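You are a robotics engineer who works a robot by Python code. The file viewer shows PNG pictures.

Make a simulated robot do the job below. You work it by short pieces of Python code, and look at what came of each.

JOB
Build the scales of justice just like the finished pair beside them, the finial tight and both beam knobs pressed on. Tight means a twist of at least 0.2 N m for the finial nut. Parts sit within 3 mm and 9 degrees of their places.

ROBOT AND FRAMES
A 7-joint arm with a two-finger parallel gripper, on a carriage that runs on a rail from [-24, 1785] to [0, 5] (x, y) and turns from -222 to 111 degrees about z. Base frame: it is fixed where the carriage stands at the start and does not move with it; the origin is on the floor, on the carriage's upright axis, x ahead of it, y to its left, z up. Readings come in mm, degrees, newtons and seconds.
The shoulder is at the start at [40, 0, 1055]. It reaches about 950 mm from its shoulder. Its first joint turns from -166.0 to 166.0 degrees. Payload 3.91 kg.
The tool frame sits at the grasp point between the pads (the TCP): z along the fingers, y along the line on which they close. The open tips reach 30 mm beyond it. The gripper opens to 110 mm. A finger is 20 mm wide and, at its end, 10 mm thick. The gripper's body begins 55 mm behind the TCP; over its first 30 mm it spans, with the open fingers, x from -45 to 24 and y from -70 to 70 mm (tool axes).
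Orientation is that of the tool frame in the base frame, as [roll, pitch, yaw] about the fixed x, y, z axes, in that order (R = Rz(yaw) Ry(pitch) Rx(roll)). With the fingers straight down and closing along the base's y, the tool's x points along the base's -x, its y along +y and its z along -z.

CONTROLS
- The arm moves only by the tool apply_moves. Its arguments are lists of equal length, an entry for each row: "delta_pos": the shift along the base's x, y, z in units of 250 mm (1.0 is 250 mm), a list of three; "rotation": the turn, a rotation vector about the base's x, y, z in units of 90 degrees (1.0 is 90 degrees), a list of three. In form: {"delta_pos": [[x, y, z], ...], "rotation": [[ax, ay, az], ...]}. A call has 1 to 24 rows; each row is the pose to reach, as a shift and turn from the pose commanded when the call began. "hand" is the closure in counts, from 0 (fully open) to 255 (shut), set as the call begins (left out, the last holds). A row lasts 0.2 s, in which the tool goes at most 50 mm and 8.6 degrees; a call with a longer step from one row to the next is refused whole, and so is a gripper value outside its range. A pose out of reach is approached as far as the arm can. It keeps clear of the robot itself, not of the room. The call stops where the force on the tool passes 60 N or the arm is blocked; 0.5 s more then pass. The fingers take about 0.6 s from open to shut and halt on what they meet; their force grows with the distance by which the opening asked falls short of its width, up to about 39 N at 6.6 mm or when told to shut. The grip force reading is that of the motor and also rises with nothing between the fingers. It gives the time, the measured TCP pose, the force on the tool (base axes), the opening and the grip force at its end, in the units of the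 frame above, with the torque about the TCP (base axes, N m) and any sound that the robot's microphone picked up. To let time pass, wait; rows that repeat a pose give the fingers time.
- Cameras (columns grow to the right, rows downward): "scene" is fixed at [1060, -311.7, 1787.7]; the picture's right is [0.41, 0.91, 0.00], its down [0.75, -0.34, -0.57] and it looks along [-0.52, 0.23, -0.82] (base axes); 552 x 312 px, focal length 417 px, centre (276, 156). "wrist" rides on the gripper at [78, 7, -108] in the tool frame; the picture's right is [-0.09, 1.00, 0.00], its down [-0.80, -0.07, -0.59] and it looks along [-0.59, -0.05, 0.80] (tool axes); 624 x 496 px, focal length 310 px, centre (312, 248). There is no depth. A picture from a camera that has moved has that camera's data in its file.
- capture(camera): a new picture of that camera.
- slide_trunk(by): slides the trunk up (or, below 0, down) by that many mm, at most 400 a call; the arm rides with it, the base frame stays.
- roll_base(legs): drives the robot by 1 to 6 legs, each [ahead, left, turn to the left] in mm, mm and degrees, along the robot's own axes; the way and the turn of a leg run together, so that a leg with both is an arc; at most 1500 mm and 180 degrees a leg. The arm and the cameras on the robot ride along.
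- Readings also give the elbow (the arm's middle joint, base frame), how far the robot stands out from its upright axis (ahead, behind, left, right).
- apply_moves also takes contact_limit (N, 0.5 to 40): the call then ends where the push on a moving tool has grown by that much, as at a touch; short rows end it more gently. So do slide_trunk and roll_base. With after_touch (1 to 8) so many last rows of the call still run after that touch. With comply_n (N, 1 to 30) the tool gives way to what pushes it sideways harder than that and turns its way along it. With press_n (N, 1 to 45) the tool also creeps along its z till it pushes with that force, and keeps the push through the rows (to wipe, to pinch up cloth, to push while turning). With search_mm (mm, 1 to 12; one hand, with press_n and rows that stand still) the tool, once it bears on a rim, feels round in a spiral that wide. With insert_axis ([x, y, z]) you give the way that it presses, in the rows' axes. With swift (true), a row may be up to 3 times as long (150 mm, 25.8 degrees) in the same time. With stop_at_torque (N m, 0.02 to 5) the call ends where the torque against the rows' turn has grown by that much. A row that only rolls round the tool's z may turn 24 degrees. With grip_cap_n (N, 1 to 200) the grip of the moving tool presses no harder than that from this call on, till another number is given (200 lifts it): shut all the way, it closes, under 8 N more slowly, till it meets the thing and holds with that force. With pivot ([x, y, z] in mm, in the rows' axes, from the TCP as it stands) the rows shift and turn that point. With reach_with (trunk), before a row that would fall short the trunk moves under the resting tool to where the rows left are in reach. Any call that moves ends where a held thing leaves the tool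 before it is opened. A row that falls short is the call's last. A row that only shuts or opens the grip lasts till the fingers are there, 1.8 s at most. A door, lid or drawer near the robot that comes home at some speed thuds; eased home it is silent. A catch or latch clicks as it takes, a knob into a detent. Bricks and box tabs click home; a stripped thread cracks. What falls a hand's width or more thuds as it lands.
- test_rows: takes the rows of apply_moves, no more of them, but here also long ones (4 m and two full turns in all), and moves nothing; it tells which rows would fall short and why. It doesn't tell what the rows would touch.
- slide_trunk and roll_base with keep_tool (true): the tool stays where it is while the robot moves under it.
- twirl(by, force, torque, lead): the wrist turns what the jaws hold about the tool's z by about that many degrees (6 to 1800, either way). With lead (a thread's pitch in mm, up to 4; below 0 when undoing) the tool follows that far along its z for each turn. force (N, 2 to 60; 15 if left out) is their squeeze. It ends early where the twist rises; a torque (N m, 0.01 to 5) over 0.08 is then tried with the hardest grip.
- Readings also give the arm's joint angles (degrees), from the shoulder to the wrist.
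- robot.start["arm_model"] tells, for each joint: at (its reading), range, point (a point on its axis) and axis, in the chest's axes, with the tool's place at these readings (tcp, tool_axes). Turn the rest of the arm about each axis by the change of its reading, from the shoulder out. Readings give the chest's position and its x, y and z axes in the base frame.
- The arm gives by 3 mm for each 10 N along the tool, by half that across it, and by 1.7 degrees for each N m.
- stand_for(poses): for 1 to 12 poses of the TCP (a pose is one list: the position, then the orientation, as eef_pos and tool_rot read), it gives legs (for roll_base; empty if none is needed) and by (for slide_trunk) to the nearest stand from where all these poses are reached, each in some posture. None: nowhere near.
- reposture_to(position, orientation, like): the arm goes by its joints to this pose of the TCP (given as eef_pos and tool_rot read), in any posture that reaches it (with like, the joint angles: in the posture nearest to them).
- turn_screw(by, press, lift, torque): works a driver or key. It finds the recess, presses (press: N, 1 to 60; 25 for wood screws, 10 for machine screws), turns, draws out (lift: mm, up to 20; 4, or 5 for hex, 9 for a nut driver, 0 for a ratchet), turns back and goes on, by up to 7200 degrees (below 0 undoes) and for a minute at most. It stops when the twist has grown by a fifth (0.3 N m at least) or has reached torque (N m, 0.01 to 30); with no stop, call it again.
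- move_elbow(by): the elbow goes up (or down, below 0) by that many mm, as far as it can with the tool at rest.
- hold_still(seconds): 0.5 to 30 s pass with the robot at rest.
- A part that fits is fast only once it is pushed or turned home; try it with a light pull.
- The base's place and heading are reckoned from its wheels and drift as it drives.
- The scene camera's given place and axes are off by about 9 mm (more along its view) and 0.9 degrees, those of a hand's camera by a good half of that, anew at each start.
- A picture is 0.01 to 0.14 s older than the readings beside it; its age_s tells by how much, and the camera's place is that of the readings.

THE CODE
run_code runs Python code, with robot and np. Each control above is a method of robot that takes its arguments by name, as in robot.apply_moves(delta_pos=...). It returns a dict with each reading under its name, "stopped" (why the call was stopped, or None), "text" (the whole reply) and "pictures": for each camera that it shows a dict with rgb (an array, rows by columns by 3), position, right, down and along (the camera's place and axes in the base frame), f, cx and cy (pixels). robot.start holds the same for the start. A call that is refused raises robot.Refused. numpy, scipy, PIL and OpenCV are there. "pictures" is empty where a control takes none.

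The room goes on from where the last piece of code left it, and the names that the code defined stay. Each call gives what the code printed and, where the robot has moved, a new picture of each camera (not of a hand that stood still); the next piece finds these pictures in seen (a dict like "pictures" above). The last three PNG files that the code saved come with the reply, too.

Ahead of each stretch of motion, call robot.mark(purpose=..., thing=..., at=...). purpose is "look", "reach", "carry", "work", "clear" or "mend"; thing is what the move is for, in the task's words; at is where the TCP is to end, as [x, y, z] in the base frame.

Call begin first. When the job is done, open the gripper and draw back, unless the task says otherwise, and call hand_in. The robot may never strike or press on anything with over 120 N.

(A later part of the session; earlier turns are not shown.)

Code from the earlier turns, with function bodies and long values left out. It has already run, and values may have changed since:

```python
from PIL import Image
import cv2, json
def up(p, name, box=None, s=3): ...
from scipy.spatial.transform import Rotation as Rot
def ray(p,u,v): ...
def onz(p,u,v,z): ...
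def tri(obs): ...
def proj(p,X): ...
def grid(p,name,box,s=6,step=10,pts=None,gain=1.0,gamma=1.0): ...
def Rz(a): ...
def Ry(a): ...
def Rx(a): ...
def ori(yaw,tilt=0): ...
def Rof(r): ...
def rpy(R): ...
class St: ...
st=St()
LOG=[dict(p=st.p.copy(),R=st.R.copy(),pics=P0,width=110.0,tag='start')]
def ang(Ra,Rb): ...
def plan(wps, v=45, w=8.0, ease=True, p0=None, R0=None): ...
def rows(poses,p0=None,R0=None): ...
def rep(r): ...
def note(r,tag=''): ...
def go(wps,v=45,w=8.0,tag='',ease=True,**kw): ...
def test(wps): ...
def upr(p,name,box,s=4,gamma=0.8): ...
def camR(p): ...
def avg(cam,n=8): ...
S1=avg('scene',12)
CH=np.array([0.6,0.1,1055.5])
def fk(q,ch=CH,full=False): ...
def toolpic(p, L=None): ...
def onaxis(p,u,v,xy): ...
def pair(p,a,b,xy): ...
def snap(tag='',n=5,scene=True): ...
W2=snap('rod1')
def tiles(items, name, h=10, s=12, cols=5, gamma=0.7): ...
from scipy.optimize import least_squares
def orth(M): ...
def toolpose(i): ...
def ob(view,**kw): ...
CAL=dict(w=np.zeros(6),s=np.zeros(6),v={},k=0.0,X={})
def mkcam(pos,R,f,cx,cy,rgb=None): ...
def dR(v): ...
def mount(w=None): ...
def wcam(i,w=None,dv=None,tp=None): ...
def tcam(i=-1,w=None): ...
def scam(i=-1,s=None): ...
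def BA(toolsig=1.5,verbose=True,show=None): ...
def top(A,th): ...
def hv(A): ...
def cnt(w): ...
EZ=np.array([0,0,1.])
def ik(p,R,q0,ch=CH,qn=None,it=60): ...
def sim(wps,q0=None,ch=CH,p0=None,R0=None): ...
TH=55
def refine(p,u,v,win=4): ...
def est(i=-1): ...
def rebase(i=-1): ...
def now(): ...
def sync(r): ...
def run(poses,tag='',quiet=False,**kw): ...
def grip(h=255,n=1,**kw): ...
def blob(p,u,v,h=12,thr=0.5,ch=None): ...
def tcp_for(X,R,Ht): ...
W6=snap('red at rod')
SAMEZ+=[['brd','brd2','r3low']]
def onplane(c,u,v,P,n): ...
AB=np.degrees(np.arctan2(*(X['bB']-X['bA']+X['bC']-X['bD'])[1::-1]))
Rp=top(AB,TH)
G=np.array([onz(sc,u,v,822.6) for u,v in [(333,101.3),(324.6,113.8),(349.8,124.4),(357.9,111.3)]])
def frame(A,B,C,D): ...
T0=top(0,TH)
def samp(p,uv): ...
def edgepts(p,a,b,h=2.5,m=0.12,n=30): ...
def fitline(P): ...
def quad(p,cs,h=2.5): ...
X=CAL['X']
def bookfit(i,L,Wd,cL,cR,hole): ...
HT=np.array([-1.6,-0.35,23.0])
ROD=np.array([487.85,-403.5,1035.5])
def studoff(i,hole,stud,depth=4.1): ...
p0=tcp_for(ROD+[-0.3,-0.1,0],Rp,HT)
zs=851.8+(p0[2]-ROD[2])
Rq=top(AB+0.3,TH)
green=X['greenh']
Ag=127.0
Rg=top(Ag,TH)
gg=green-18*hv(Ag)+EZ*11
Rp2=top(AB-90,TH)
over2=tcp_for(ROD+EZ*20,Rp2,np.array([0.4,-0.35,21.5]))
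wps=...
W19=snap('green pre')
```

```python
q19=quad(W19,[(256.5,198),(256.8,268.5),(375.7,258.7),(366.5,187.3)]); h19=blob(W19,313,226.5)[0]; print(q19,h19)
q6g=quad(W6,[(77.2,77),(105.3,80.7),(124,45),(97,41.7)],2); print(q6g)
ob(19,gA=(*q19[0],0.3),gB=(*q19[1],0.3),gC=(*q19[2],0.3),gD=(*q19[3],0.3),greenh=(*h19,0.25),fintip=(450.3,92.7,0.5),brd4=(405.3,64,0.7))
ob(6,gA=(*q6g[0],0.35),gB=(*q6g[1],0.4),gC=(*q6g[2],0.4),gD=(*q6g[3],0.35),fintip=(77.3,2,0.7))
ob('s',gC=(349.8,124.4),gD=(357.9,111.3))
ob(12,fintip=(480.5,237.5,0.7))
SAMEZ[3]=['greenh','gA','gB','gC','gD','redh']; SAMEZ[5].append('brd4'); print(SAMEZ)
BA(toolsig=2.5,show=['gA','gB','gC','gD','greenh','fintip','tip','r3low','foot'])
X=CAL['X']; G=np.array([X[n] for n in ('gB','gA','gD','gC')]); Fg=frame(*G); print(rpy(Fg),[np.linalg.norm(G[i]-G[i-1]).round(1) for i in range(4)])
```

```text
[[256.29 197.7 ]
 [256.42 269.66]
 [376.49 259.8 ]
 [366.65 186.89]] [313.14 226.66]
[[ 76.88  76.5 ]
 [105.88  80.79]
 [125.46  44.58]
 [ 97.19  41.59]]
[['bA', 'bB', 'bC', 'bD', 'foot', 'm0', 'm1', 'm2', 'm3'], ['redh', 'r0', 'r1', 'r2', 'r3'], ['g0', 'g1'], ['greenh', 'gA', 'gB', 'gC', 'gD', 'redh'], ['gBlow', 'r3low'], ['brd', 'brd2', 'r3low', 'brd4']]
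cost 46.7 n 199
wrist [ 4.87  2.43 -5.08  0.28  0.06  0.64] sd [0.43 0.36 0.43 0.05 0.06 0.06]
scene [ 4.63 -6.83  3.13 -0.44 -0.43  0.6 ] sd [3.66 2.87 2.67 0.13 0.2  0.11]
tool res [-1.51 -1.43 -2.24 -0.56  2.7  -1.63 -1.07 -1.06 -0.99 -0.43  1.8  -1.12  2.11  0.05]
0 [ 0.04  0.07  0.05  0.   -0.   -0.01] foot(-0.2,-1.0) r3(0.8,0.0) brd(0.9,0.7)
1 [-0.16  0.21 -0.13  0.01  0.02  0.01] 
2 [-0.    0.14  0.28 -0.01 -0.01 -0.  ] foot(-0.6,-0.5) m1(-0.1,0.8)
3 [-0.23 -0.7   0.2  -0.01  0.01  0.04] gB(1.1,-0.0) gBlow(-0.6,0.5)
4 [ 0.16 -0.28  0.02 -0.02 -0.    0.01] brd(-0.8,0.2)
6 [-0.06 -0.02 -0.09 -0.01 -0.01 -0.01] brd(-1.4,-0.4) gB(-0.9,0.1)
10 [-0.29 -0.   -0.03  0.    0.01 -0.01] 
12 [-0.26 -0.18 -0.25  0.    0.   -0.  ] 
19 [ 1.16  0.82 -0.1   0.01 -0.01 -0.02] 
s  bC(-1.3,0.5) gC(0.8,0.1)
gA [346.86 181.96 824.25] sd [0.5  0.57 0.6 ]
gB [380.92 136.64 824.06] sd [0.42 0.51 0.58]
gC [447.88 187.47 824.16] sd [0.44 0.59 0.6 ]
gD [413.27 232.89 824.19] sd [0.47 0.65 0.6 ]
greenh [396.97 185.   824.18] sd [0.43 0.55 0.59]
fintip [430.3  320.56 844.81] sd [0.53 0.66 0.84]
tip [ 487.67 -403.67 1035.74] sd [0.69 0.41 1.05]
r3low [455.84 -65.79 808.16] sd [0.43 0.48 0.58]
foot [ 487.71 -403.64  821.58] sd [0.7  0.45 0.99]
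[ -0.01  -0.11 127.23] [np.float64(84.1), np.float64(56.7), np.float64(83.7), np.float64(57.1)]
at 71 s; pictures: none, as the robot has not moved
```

```python
Ag=127.2; Rg=top(Ag,TH); rebase()
gg=X['greenh']*[1,1,0]-17*hv(Ag)+EZ*836.0
r=go([(gg+EZ*28,Rg),(gg+EZ*6,Rg)],v=28,quiet=True)
r=run([(gg+EZ*z,Rg) for z in (3,0.3)],contact_limit=4)
if not r['stopped']:
    r=grip(255)
    W20=snap('green held')
    print(blob(W20,309,224)); grid(W20,'w.png',(180,130,440,320),s=5,gamma=0.8)
```

```text
rebase by [0.74 1.06 0.68] [ 0.12 -0.11 -0.23]
t 73.2 pos [406.4, 170.3, 836.4] rot [179.9, -55.1, 127.4] F [0.2, 0.2, 0.2] T [0.01, 0.03, 0.03] w 96.6 ff 0.0 stopped None
   q [-1.8, 48.7, 3.2, 111.2, 46.3, 65.9, 19.8] elbow [348.5, 10.5, 1277.0] trunk [-501.0, 89.0] {"joints allow a turn about the tool's z of": [170.0, -280.0]}
   cmd [407.25 171.46 836.3 ] err [-0.94 -0.86 -0.17] rot err 0.16
t 74.2 pos [406.4, 170.6, 836.6] rot [-179.5, -54.9, 126.8] F [-0.6, -0.1, 0.4] T [0.01, 0.0, 0.0] w 82.7 ff 39.3 stopped None
   q [-2.0, 48.6, 3.1, 111.1, 46.2, 65.9, 20.3] elbow [348.4, 13.5, 1275.6] trunk [-501.0, 89.0] {'mean force': [-0.02, 0.06, -0.05], "joints allow a turn about the tool's z of": [170.0, -280.0]}
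   cmd [407.25 171.46 836.3 ] err [-0.71 -0.51  0.16] rot err 0.30
snap 20 green held cam in tool [  77.76    6.69 -108.55] fk [406.69 171.28 836.33]
(array([309.88, 221.41]), np.float64(14.487222978529378))
at 74 s; pictures: scene, wrist, w.png
```

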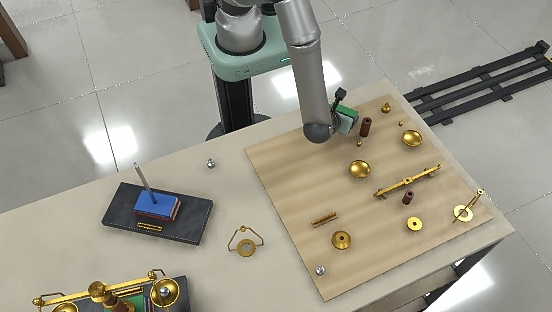

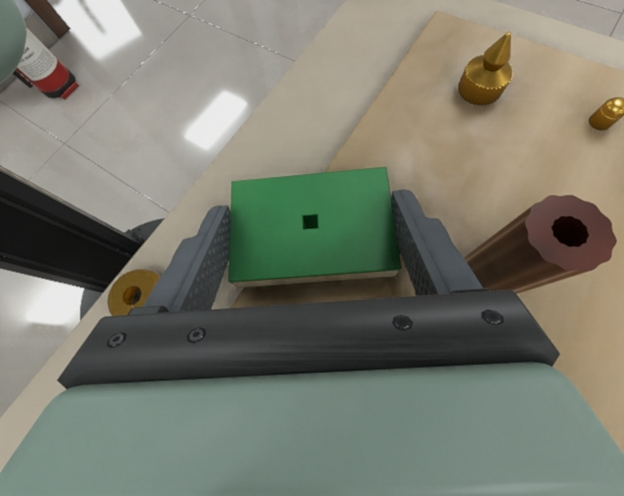

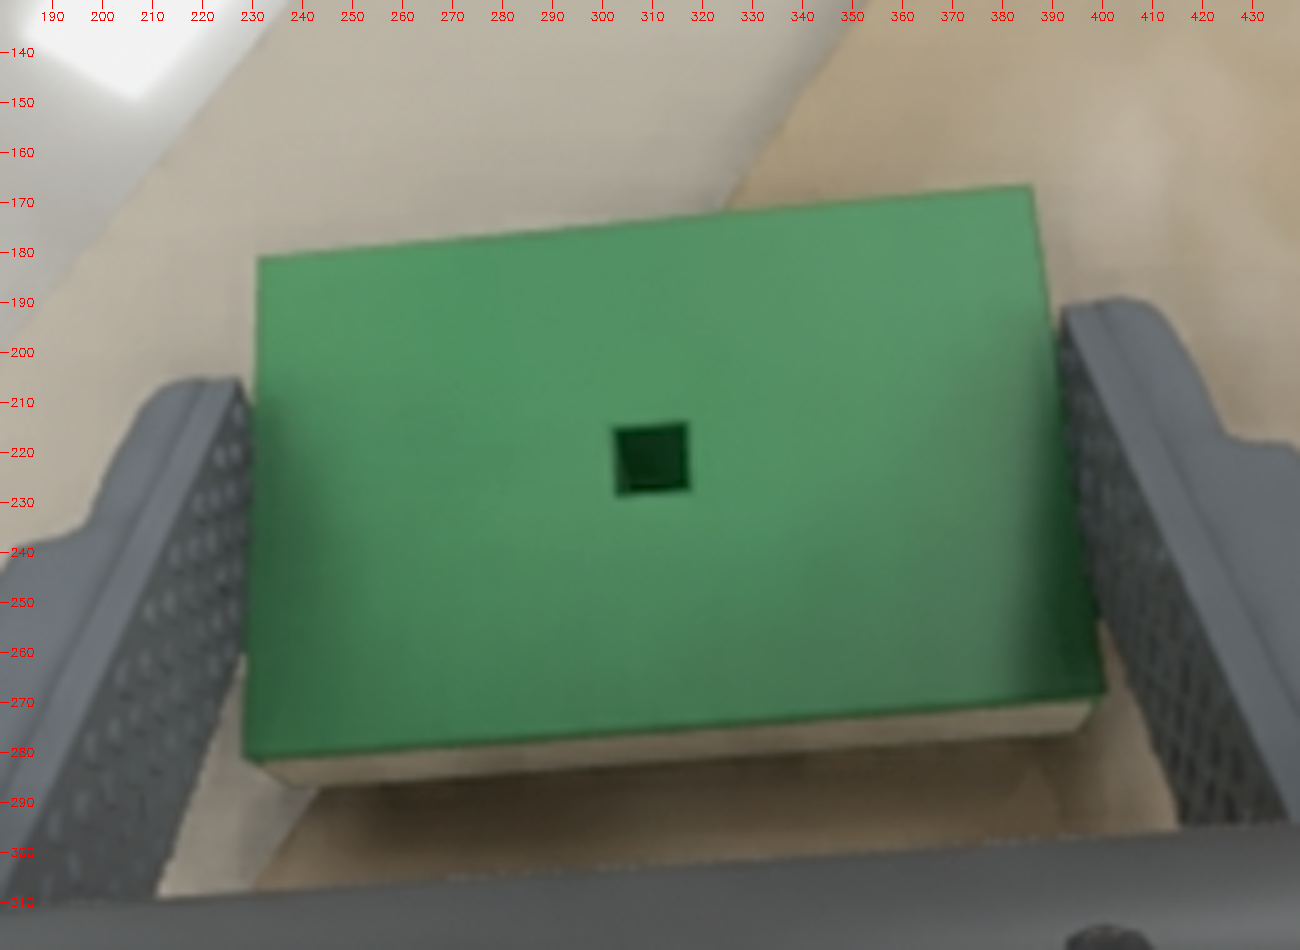

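```python
p20,R20=est(20)
HT=R20.T@(onz(wcam(20),309.88,221.41,824.1)-p20); print(HT)
q20=quad(W20,[(231,181),(228,281),(400.5,268),(386,166.3)]); tc=tcam(20)
def res(x):
    F=T0.T@Ry(x[3])@Rz(x[4])@Rx(x[5]); return np.r_[(proj(tc,x[:3]+np.array([[28.4,42,0],[-28.4,42,0],[-28.4,-42,0],[28.4,-42,0],[0,0,0]])@F.T)-np.vstack([q20,[309.88,221.41]])).ravel()*np.repeat([1,.3,.3,1,2],2),x[3:]*0.5]
s_=least_squares(res,[0,0,21,0,0,0]); print(q20,s_.x,s_.fun)
HT=(HT+s_.x[:3])/2; print(HT)
A2=AB-90; Rp2=top(A2,TH)
over2=tcp_for(ROD+EZ*(16+5),Rp2,HT); pre2=over2+EZ*8-55*hv(A2)+10*hv(A2+90)
robot.mark(purpose='carry',thing='green book',at=tcp_for([ROD[0],ROD[1],870.5],Rp2,HT).round().tolist())
wps=[(st.p+EZ*85,Rg),((440,-30,1030),top(75,TH)),((435,-230,1080),top(10,TH)),(pre2,Rp2)]
r=go(wps)
W21=snap('green pre rod')
u=proj(wcam(21),ROD); print(u)
tiles([(W21,*u,'tip'),(W21,309.88,221.41,'hole')],'a.png',h=20,s=12,cols=2)
```

```text
[ 0.24 -0.26 21.96]
[[231.12 180.95]
 [227.73 281.93]
 [402.16 269.71]
 [385.87 165.85]] [ 0.17 -0.25 21.97  0.51  0.08 -0.29] [ 0.03 -0.23 -0.06  0.04 -0.12 -0.19 -0.11 -0.11  0.06  0.18  0.26  0.04 -0.15]
[ 0.2  -0.26 21.96]
t 79.4 pos [432.8, -353.1, 1077.2] rot [-179.5, -54.9, -36.6] F [0.0, 0.7, -1.1] T [0.01, 0.01, 0.01] w 82.7 ff 38.8 stopped None
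   q [20.3, 8.1, -26.1, 128.7, 136.0, 15.1, 40.3] elbow [114.7, -45.7, 1426.3] trunk [-501.0, 89.0] {"joints allow a turn about the tool's z of": [160.0, -300.0]}
   cmd [ 434.65 -352.42 1076.93] err [-1.59 -0.91  0.14] rot err 0.31
snap 21 green pre rod cam in tool [  77.61    7.77 -106.86] fk [ 433.32 -353.56 1076.95]
[322.31 159.49]
at 79 s; pictures: scene, wrist, a.png
```

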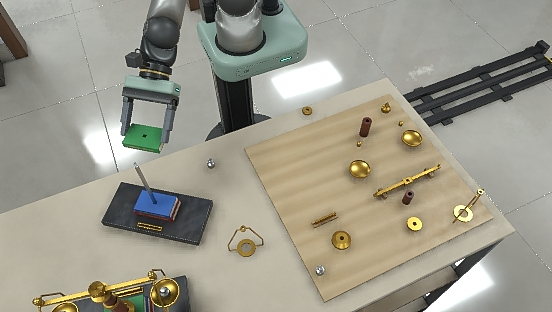

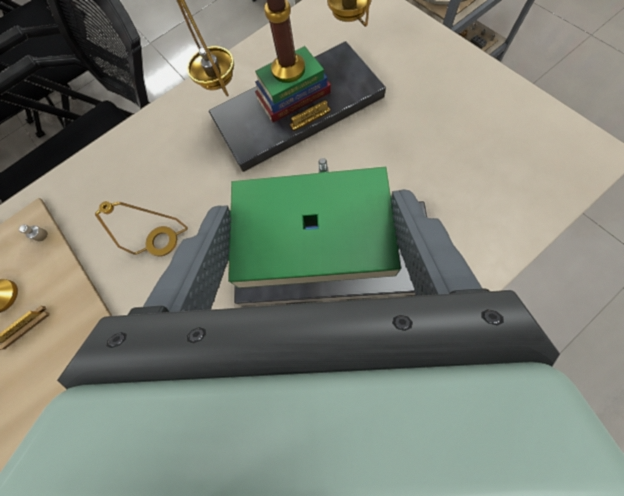

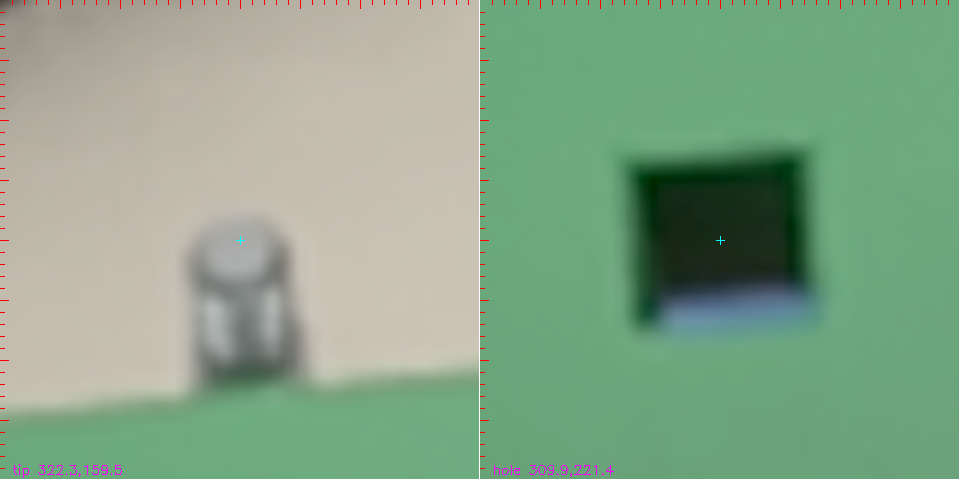

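```python
c=wcam(21)
tiles([(W21,*proj(c,X[n]),n) for n in ('m0','m1','m2','m3','eyeA','ringA','brd2','g0','g1','bD')],'a.png')
ob(21,tip=(322.2,160.4,0.3))
BA(toolsig=2.5,verbose=False,show=['tip','foot']); X=CAL['X']
rl=onz(wcam(21),322.2,160.4,X['tip'][2]); print(rl)
ROD=(rl+X['tip'])/2
rebase()
over2=tcp_for(ROD+EZ*(16+5),Rp2,HT)
r=go([(over2+EZ*7,Rp2),(over2,Rp2)],v=22)
W22=snap('green over',n=1,scene=False)
p,R=est(); print('hole-rod',p+R@HT-ROD)
```

```text
cost 47.1 n 201
wrist [ 4.95  2.48 -5.02  0.28  0.06  0.65] sd [0.41 0.31 0.41 0.05 0.06 0.06]
scene [ 5.3  -6.69  2.52 -0.44 -0.39  0.6 ] sd [3.46 2.83 2.52 0.13 0.19 0.11]
tool res [-1.61 -1.24 -2.33 -0.38  2.6  -1.41 -1.17 -0.86 -1.08 -0.25  1.7  -0.9   2.03  0.25]
tip [ 487.79 -403.48 1035.3 ] sd [0.52 0.3  0.84]
foot [ 487.82 -403.45  821.42] sd [0.54 0.35 0.96]
[ 487.76 -403.45 1035.3 ]
rebase by [-1.48 -1.38  0.01] [ 0.24 -0.09  0.17]
t 80.7 pos [474.2, -391.8, 1067.2] rot [179.5, -54.9, -35.6] F [-0.5, 0.2, -0.4] T [-0.01, 0.02, 0.01] w 82.7 ff 38.9 stopped None
   q [24.5, 16.4, -22.9, 119.4, 129.1, 15.7, 48.7] elbow [160.8, -73.3, 1411.2] trunk [-501.0, 89.0] {"joints allow a turn about the tool's z of": [160.0, -310.0]}
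   cmd [ 473.01 -392.97 1068.73] err [ 1.02  0.86 -1.05] rot err 0.39
snap 22 green over cam in tool [  79.69    8.5  -108.1 ] fk [ 473.87 -392.41 1068.16]
hole-rod [ 1.08  0.36 20.29]
at 81 s; pictures: scene, wrist, a.png
```

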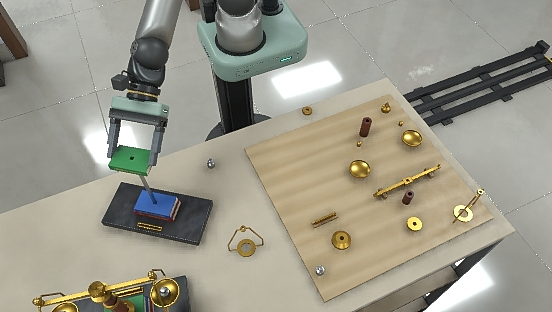

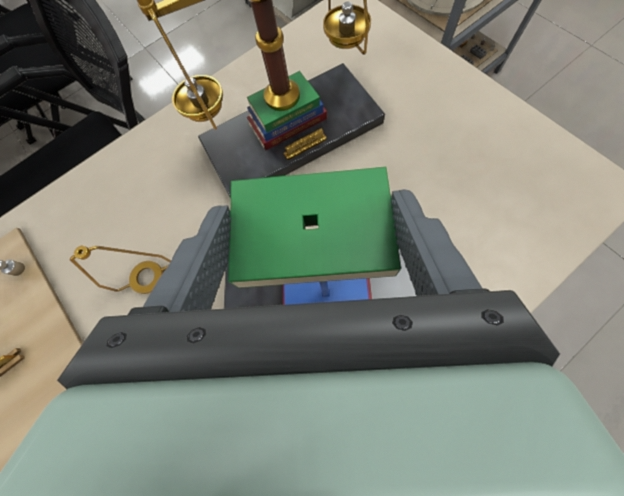

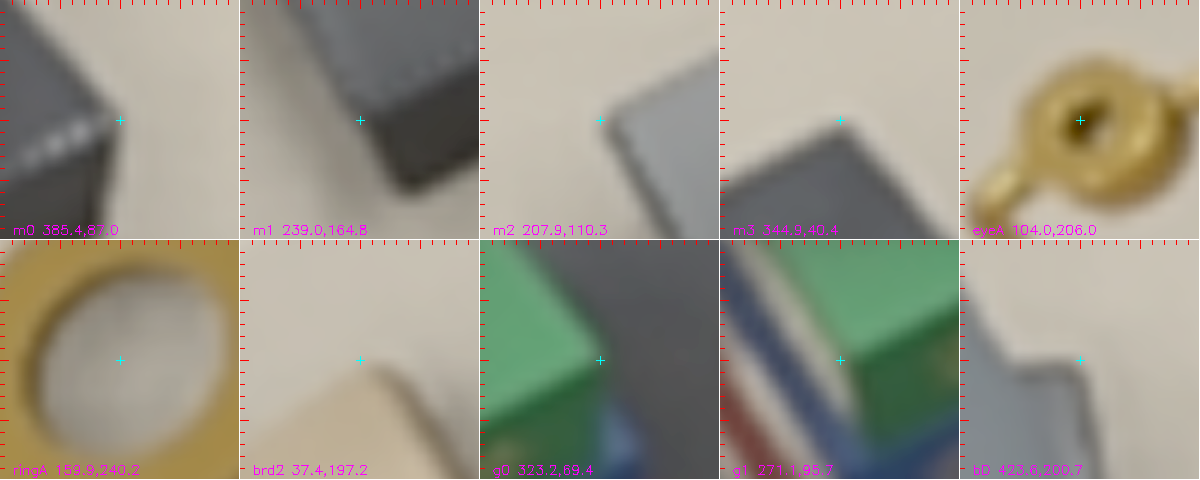

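```python
def run(poses,tag='',quiet=False,**kw):
    r=None
    for i in range(0,len(poses),24):
        ch=poses[i:i+24]; pstart=st.p.copy()
        dp,ro=rows(ch)
        r=robot.apply_moves(delta_pos=dp,rotation=ro,**kw)
        st.last=r
        if r['stopped'] and "on the row's line" in r['stopped']:
            # keep the commanded line, take the progress from the readings
            P=[pstart]+[c[0] for c in ch]; k=int(r['stopped'].split('row ')[1].split(':')[0]); x=now(); best=None
            for j in range(k):
                a,b=P[j],P[j+1]; L=(b-a)@(b-a); t=np.clip((x-a)@(b-a)/L,0,1) if L>1e-9 else 0; y=a+t*(b-a)
                if best is None or np.linalg.norm(y-x)<best[0]: best=(np.linalg.norm(y-x),y,ch[j][1])
            st.p=best[1].copy(); st.R=best[2].copy()
            if best[0]>2.5 or ang(st.R,Rof(r))>1: sync(r)
            break
        elif r['stopped'] or 'press_n' in kw or 'comply_n' in kw or 'a touch' in r['text']:
            sync(r)
            if r['stopped']: break
        else:
            st.p,st.R=ch[-1][0].copy(),ch[-1][1].copy()
    if not quiet: rep(r); print('   cmd',st.p,'err',now()-st.p,'rot err %.2f'%ang(st.R,Rof(r)))
    return r
def nudge(gain=0.8,i=-1):
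    p,R=est(i); d=(p-st.p)*gain; v=Rot.from_matrix(R@st.R.T).as_rotvec(degrees=True)*gain
    print('frame shift',d,v); st.p=st.p+d; st.R=dR(v)@st.R
nudge(0.9)
zsh=tcp_for(ROD+EZ*3.9,Rp2,HT)   # where the book meets the shoulder
def wig(c,R,rad=(0.4,0.55,0.7,0.8,0.8,0.8,0.6,0),a0=0,da=75,dz=0.1):
    return [(c+r_*hv(a0+da*k)-EZ*dz*k,R) for k,r_ in enumerate(rad)]
ps=[(zsh+EZ*z,Rp2) for z in (16,14,12,10,7,4,1.5,-0.5)]+wig(zsh-EZ*0.9,Rp2)+[(zsh-EZ*z,Rp2) for z in (3,5,8,12,16)]
r=run(ps,contact_limit=6)
W23=snap('green on')
p,R=est(); print('hole-rod',p+R@HT-ROD)
tiles([(W23,309.9,221.4,'hole')],'a.png',h=20,s=14,cols=1)
```

```text
frame shift [ 0.97  0.3  -0.63] [-0.2   0.19  0.25]
t 84.8 pos [472.8, -393.7, 1052.3] rot [-179.6, -54.8, -36.6] F [-0.2, 0.0, -0.5] T [-0.01, -0.04, -0.01] w 82.7 ff 39.2 stopped stopped in row 18: the force on the tool changed by as much as was asked; the commanded pose now lies on the row's line, as far along as the tool got
   q [22.7, 18.3, -25.2, 120.5, 133.6, 18.1, 45.5] elbow [171.9, -73.4, 1406.8] trunk [-500.0, 90.0] {"joints allow a turn about the tool's z of": [160.0, -310.0], 'stopped in row 18': "the force on the tool changed by as much as was asked; the commanded pose now lies on the row's line, as far along as the tool got"}
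   cmd [ 473.01 -392.97 1051.73] err [-0.55  0.1   0.  ] rot err 0.31
snap 23 green on cam in tool [  78.16    7.26 -110.09] fk [ 472.14 -392.04 1051.16]
hole-rod [-0.89 -0.02  4.63]
at 85 s; pictures: scene, wrist, a.png
```

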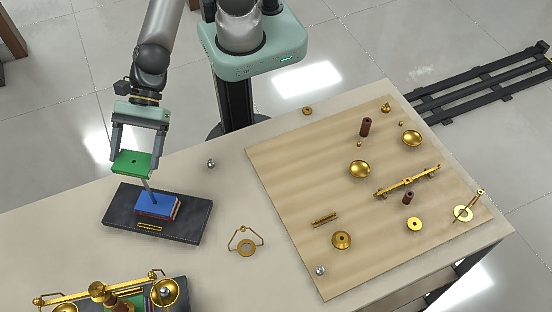

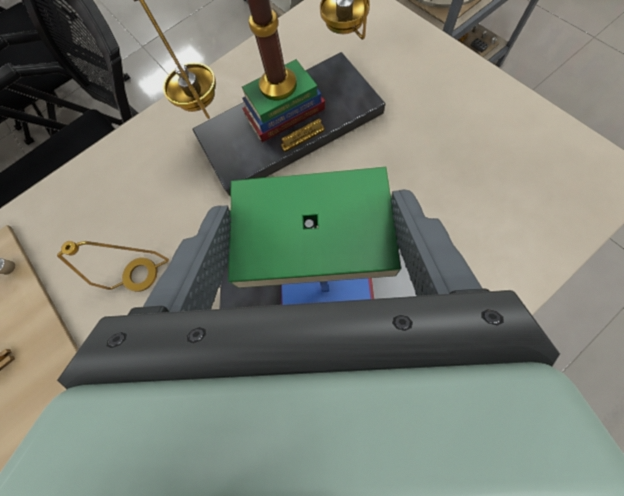

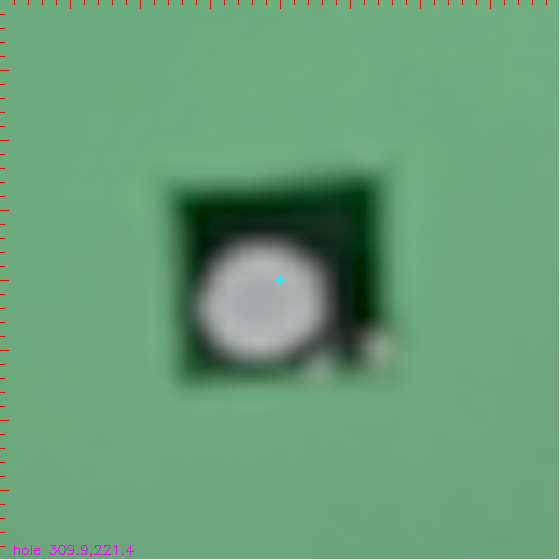

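```python
d=studoff(23,(309.9,221.4),(308.65,222.9),4.6)
c0=st.p+d*0.9
ps=[(c0+EZ*0.6,st.R),(c0-EZ*0.4,st.R)]+wig(c0-EZ*0.9,st.R,rad=(0.4,0.6,0.7,0.7,0.7,0.7,0.4,0))+[(c0-EZ*z,st.R) for z in (3,5,8,12,16)]
r=run(ps,contact_limit=6)
W24=snap('green on2')
p,R=est(); print('hole-rod',p+R@HT-ROD)
tiles([(W24,309.9,221.4,'hole')],'a.png',h=20,s=14,cols=1)
```

```text
offset fwd 1.02 left -1.20
t 88.2 pos [473.8, -393.5, 1034.3] rot [-179.6, -54.8, -36.6] F [-0.4, 0.3, -1.4] T [-0.01, 0.0, 0.03] w 82.7 ff 39.0 stopped None
   q [21.2, 20.6, -27.1, 121.1, 137.3, 20.6, 42.7] elbow [186.5, -76.7, 1399.5] trunk [-500.0, 90.0] {"joints allow a turn about the tool's z of": [160.0, -310.0]}
   cmd [ 474.43 -392.86 1035.73] err [-1.14 -0.25 -1.25] rot err 0.31
snap 24 green on2 cam in tool [  77.72    7.73 -109.51] fk [ 472.78 -392.71 1034.67]
hole-rod [ -0.07  -0.29 -13.11]
at 88 s; pictures: scene, wrist, a.png
```

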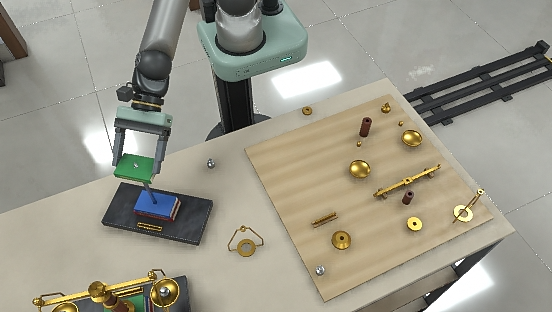

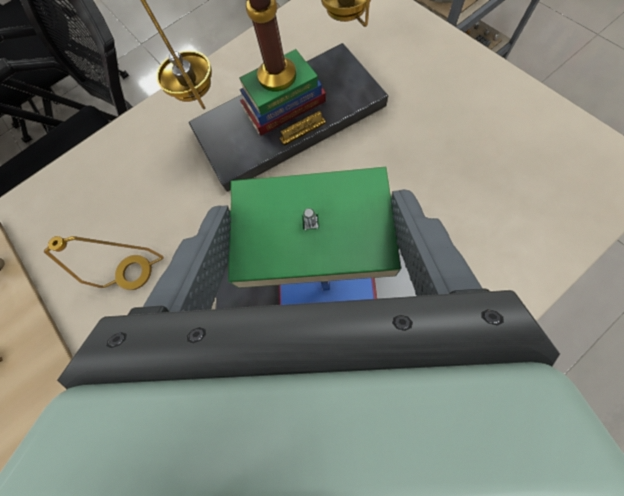

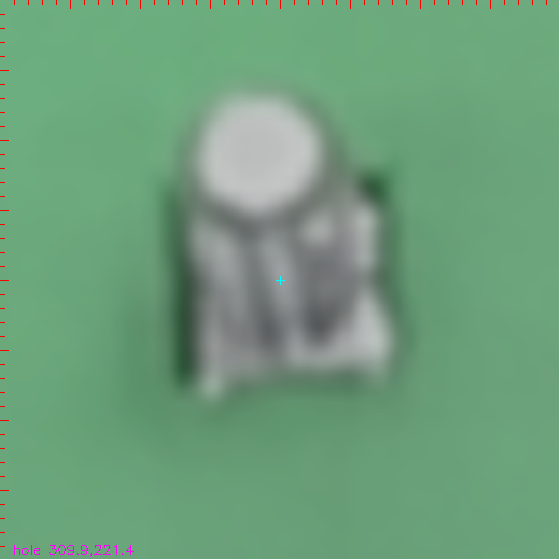

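```python
p0=st.p+np.array([-0.4,0,0]); zs=870+(tcp_for(ROD,Rp2,HT)[2]-ROD[2]); print(zs)
t=test([(np.r_[p0[:2],z],st.R) for z in (1000,960,920,zs-3)])
if 'every row' in t['text']:
    r=go([(np.r_[p0[:2],zs+8],st.R)],v=14)
    r=run([(np.r_[p0[:2],zs+z],st.R) for z in (5,3,1.5,0,-1.5,-3,-4.5)],contact_limit=4)
    W25=snap('green down')
    p,R=est(); print('hole',p+R@HT)
```

```text
882.4315063389329
every row is in reach
t 90.9 pos [476.3, -393.0, 889.6] rot [-179.6, -54.8, -36.6] F [-0.7, -0.9, -0.4] T [-0.04, 0.01, 0.0] w 82.7 ff 39.5 stopped None
   q [18.3, 42.2, -30.8, 122.7, 155.1, 41.1, 33.1] elbow [301.1, -106.8, 1313.9] trunk [-500.0, 90.0] {"joints allow a turn about the tool's z of": [160.0, -290.0]}
   cmd [ 474.03 -392.86  890.43] err [ 0.85  0.46 -0.75] rot err 0.31
t 92.8 pos [474.4, -391.5, 881.8] rot [-179.6, -55.0, -36.7] F [0.6, 0.0, 0.5] T [-0.03, -0.02, 0.04] w 82.7 ff 38.9 stopped stopped in row 7: the force on the tool changed by as much as was asked; the commanded pose now lies on the row's line, as far along as the tool got
   q [18.3, 43.4, -30.7, 122.6, 155.9, 42.2, 32.8] elbow [303.8, -108.8, 1309.2] trunk [-501.0, 89.0] {"joints allow a turn about the tool's z of": [160.0, -290.0], 'stopped in row 7': "the force on the tool changed by as much as was asked; the commanded pose now lies on the row's line, as far along as the tool got"}
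   cmd [ 474.03 -392.86  882.07] err [0.06 1.43 0.  ] rot err 0.26
snap 25 green down cam in tool [  77.75    8.72 -108.01] fk [ 473.78 -391.36  882.34]
hole [ 488.5  -402.39  869.45]
at 93 s; pictures: scene, wrist
```

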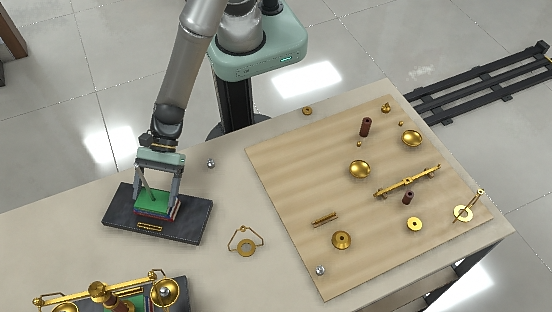

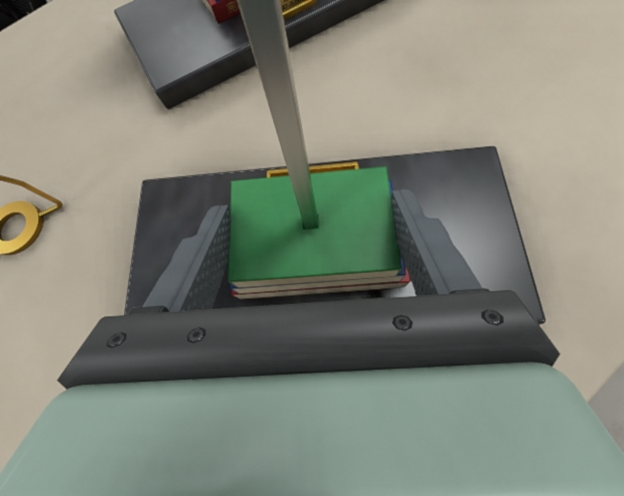

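```python
PL=np.array([685.5,-22,822])
it=[]
for i in (2,21,7,6):
    it.append((LOG[i]['pics']['wrist'],*proj(wcam(i),PL),'plate %d'%i))
it.append((S1,*proj(scam(),PL),'scene')); it.append((W2,*proj(wcam(2),X['footh']),'foot'))
tiles(it,'a.png',h=32,s=8,cols=3,gamma=0.9)
print('max reach',np.linalg.norm(fk([0,45,0,2,0,0,0],full=True)[2][5]-CH-[40,0,0]))
```

```text
max reach 741.3005194544958
at 93 s; pictures: a.png
```

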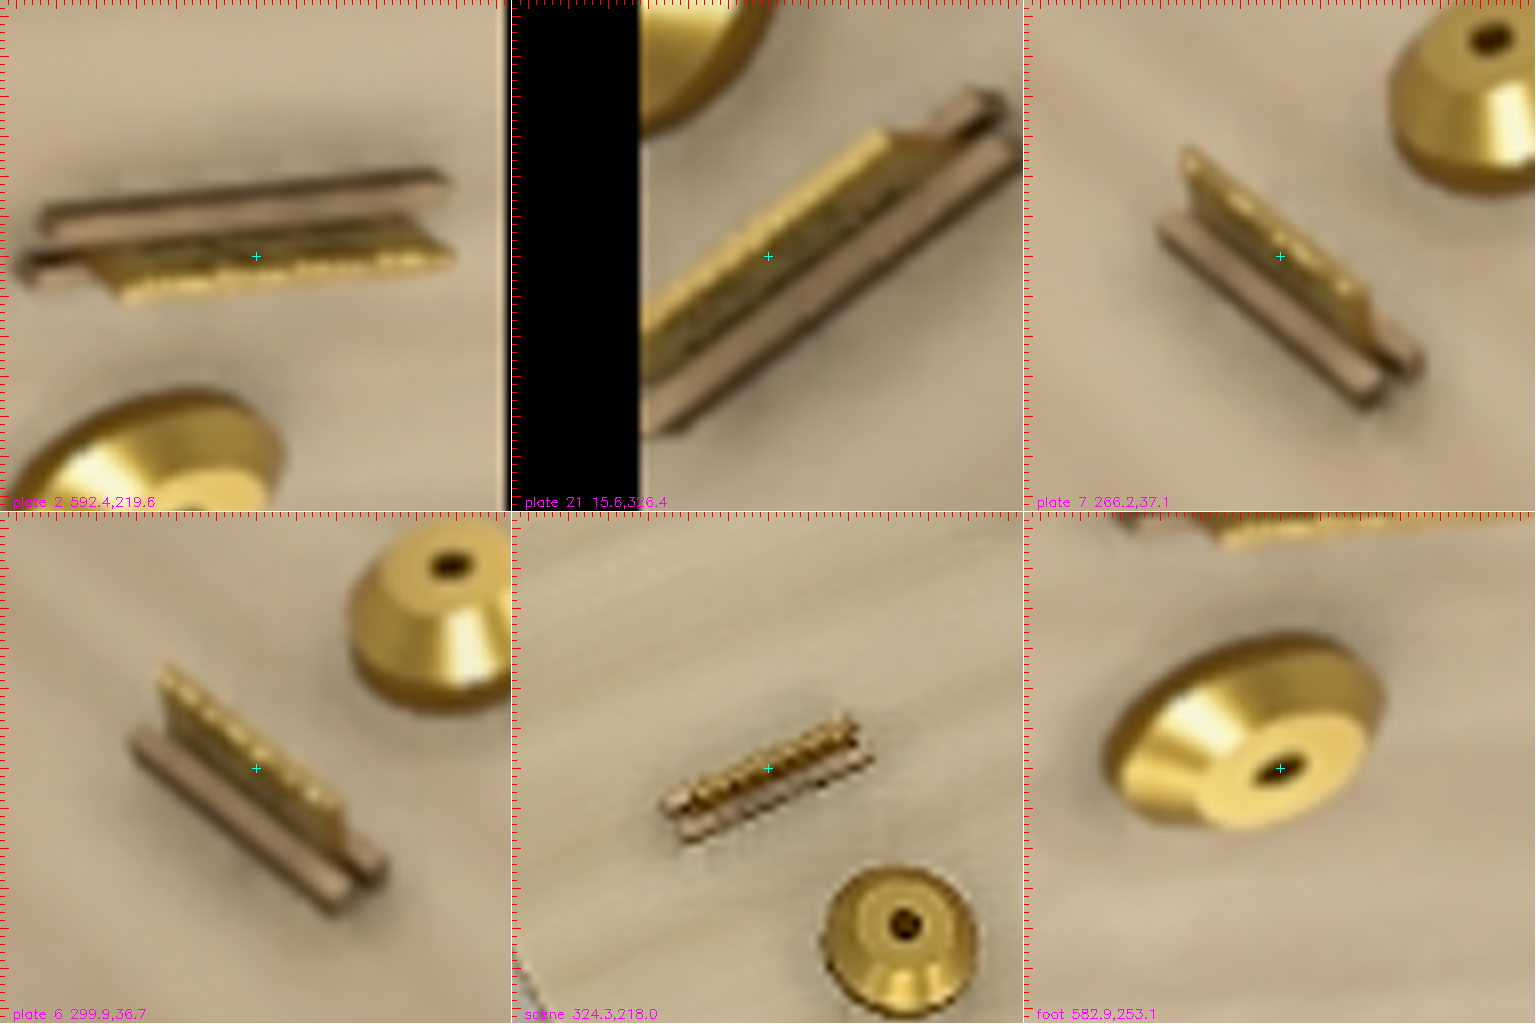

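```python
def ortho(c,z,ctr,A,hw=(45,25),s=12,gamma=0.8):
    # top-down resample on the plane z; columns along azimuth A, rows against A+90
    a=np.arange(-hw[0]*s,hw[0]*s+1)/s; b=np.arange(hw[1]*s,-hw[1]*s-1,-1)/s
    P=np.r_[ctr[:2],z]+a[None,:,None]*hv(A)+b[:,None,None]*hv(A+90)
    uv=proj(c,P).astype(np.float32)
    t=cv2.remap(c['rgb'],uv[...,0],uv[...,1],cv2.INTER_CUBIC); t=(255*(t/255.)**gamma).astype(np.uint8).copy()
    H,Wd=t.shape[:2]
    for k in range(-int(hw[0]),int(hw[0])+1):
        cv2.line(t,(Wd//2+k*s,0),(Wd//2+k*s,10 if k%5==0 else 4),(255,0,0),1)
        if k%10==0: cv2.putText(t,str(k),(Wd//2+k*s-6,22),cv2.FONT_HERSHEY_SIMPLEX,0.4,(255,0,0),1)
    for k in range(-int(hw[1]),int(hw[1])+1):
        cv2.line(t,(0,H//2-k*s),(10 if k%5==0 else 4,H//2-k*s),(255,0,0),1)
        if k%10==0: cv2.putText(t,str(k),(12,H//2-k*s+4),cv2.FONT_HERSHEY_SIMPLEX,0.4,(255,0,0),1)
    for k in range(0,Wd,12): t[H//2,k:k+3]=(0,255,255)
    for k in range(0,H,12): t[k:k+3,Wd//2]=(0,255,255)
    return t
def save(name,ims,axis=0): Image.fromarray(np.concatenate(ims,axis)).save(name)
SL=ROD-54*hv(AB+90)
save('a.png',[ortho(wcam(i),829,SL,AB,(45,12),14) for i in (2,9,18,25)])
```

```text
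at 93 s; pictures: a.png
```

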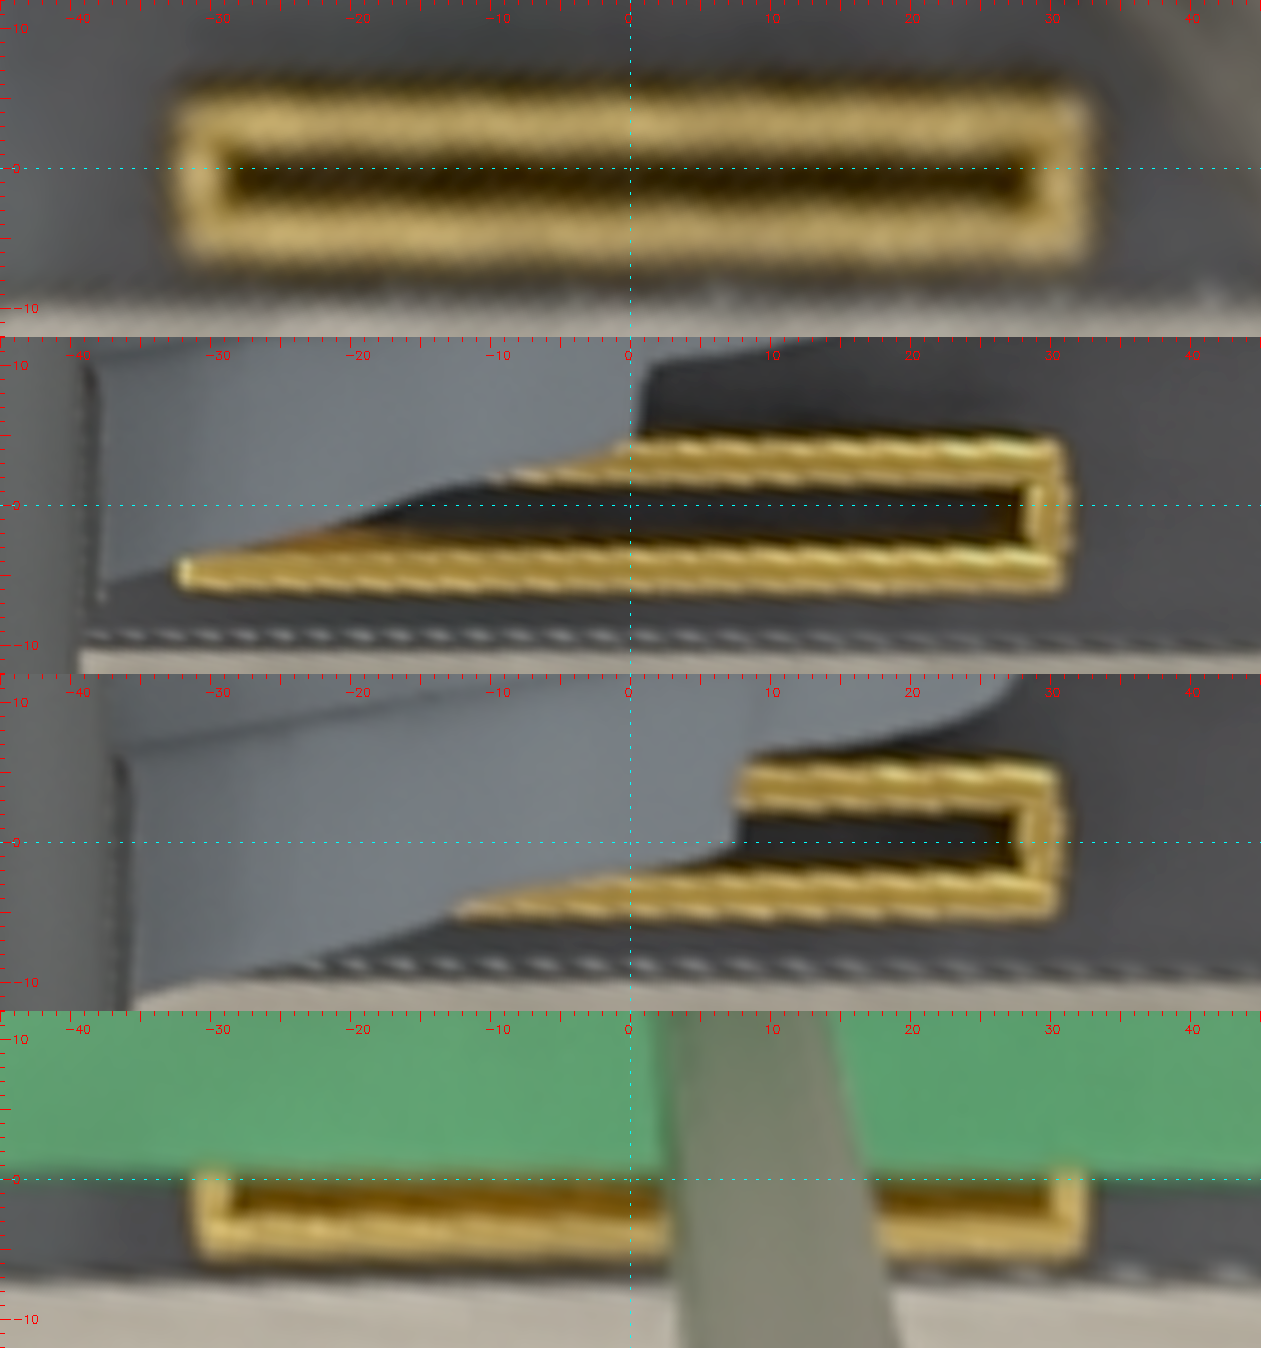

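```python
TP=40
Rpl=top(90,TP)
back=st.p-65*st.R[:,2]
wps=[((440,-290,985),top(10,50)),((560,-130,975),top(75,42)),((648,-45,905),Rpl)]
sim([(back,st.R)]+wps); t=test([(back,st.R)]+wps)
if 'every row' in t['text']:
    robot.mark(purpose='clear',thing='green book',at=back.round().tolist())
    grip(cnt(98),quiet=True)
    r=go([(back,st.R)],v=35,quiet=True)
    robot.mark(purpose='reach',thing='name plate',at=[685,-30,846])
    r=go(wps,hand=cnt(24))
    W26=snap('plate pre')
    grid(W26,'w.png',(280,130,560,320),s=5,gamma=0.8)
```

```text
[ 431. -361.  919.] q [ 25.  32. -24. 133. 158.  41.  22.] err 0.0 elbow [ 242. -109. 1361.] wrist [ 296. -262. 1037.]
[ 440. -290.  985.] q [ 42.  21. -12. 126.  87.  47.  45.] err 0.0 elbow [ 164. -122. 1396.] wrist [ 285. -317. 1117.]
[ 560. -130.  975.] q [28. 37. -1. 95. 45. 68. 51.] err 0.0 elbow [ 267. -120. 1338.] wrist [ 525. -262. 1127.]
[648. -45. 905.] q [17. 53.  1. 75. 40. 70. 54.] err 0.0 elbow [ 353.  -93. 1254.] wrist [ 648. -177. 1062.]
every row is in reach
t 98.6 pos [648.0, -46.2, 904.6] rot [179.9, -39.9, 90.0] F [0.6, 0.8, -0.9] T [-0.01, -0.02, 0.02] w 24.0 ff 0.1 stopped None
   q [7.3, 54.1, -15.3, 74.9, 52.0, 76.3, 47.6] elbow [367.4, -54.2, 1247.9] trunk [-501.0, 89.0] {"joints allow a turn about the tool's z of": [130.0, -280.0]}
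   cmd [648. -45. 905.] err [-0.19 -0.78 -0.51] rot err 0.14
snap 26 plate pre cam in tool [  77.01    7.09 -109.09] fk [647.62 -45.37 904.38]
at 99 s; pictures: scene, wrist, w.png
```

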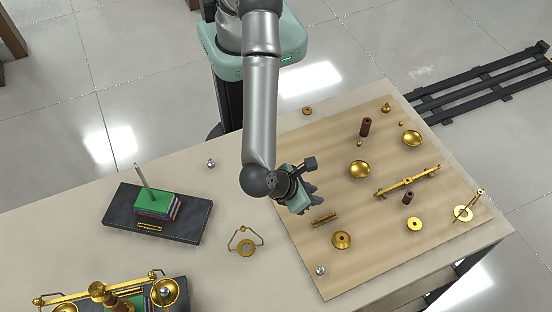

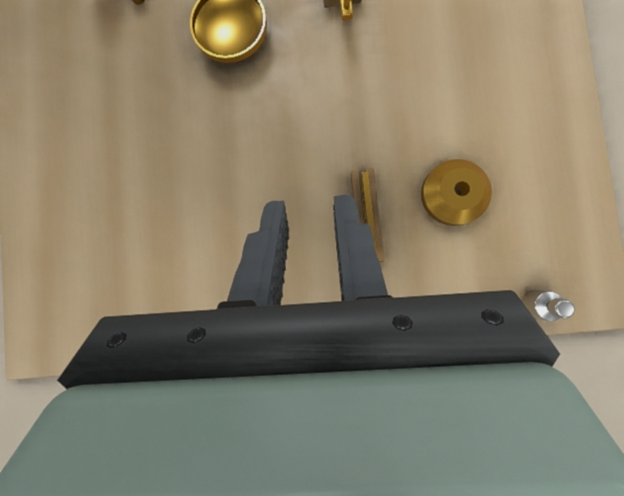

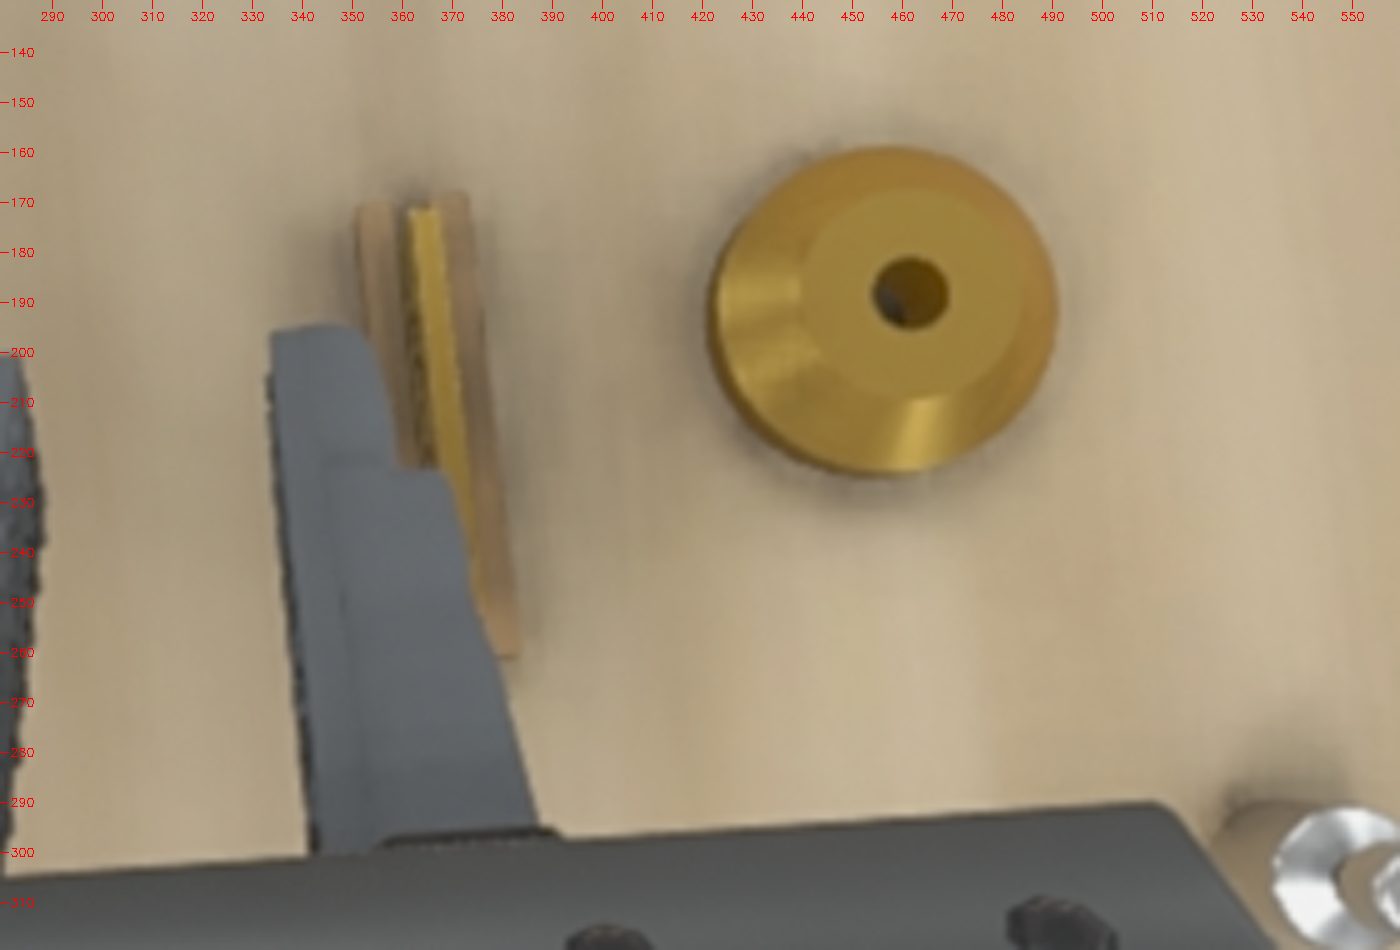

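```python
ob(26,footh=(461.8,188.2,0.25),brd=(5.5,379.5,0.8))
BA(toolsig=2.5,verbose=False,show=['tip','footh','brd']); X=CAL['X']
save('a.png',[ortho(wcam(i),828,PL,90,(45,10),14) for i in (26,2,6,21)]+[ortho(scam(2),828,PL,90,(45,10),14)])
```

```text
cost 49.4 n 205
wrist [ 4.9   2.54 -5.07  0.3   0.05  0.63] sd [0.39 0.3  0.4  0.05 0.06 0.06]
scene [ 5.84 -5.97  2.88 -0.46 -0.39  0.64] sd [3.38 2.54 2.38 0.12 0.19 0.09]
tool res [-1.66 -1.38 -2.39 -0.51  2.55 -1.66 -1.22 -1.02 -1.14 -0.4   1.65 -1.15  1.97  0.02]
tip [ 487.97 -403.47 1035.11] sd [0.5  0.29 0.82]
footh [751.23  -8.72 824.81] sd [0.56 0.61 0.87]
brd [ 389.64 -128.36  807.52] sd [0.48 0.5  0.59]
at 99 s; pictures: a.png
```

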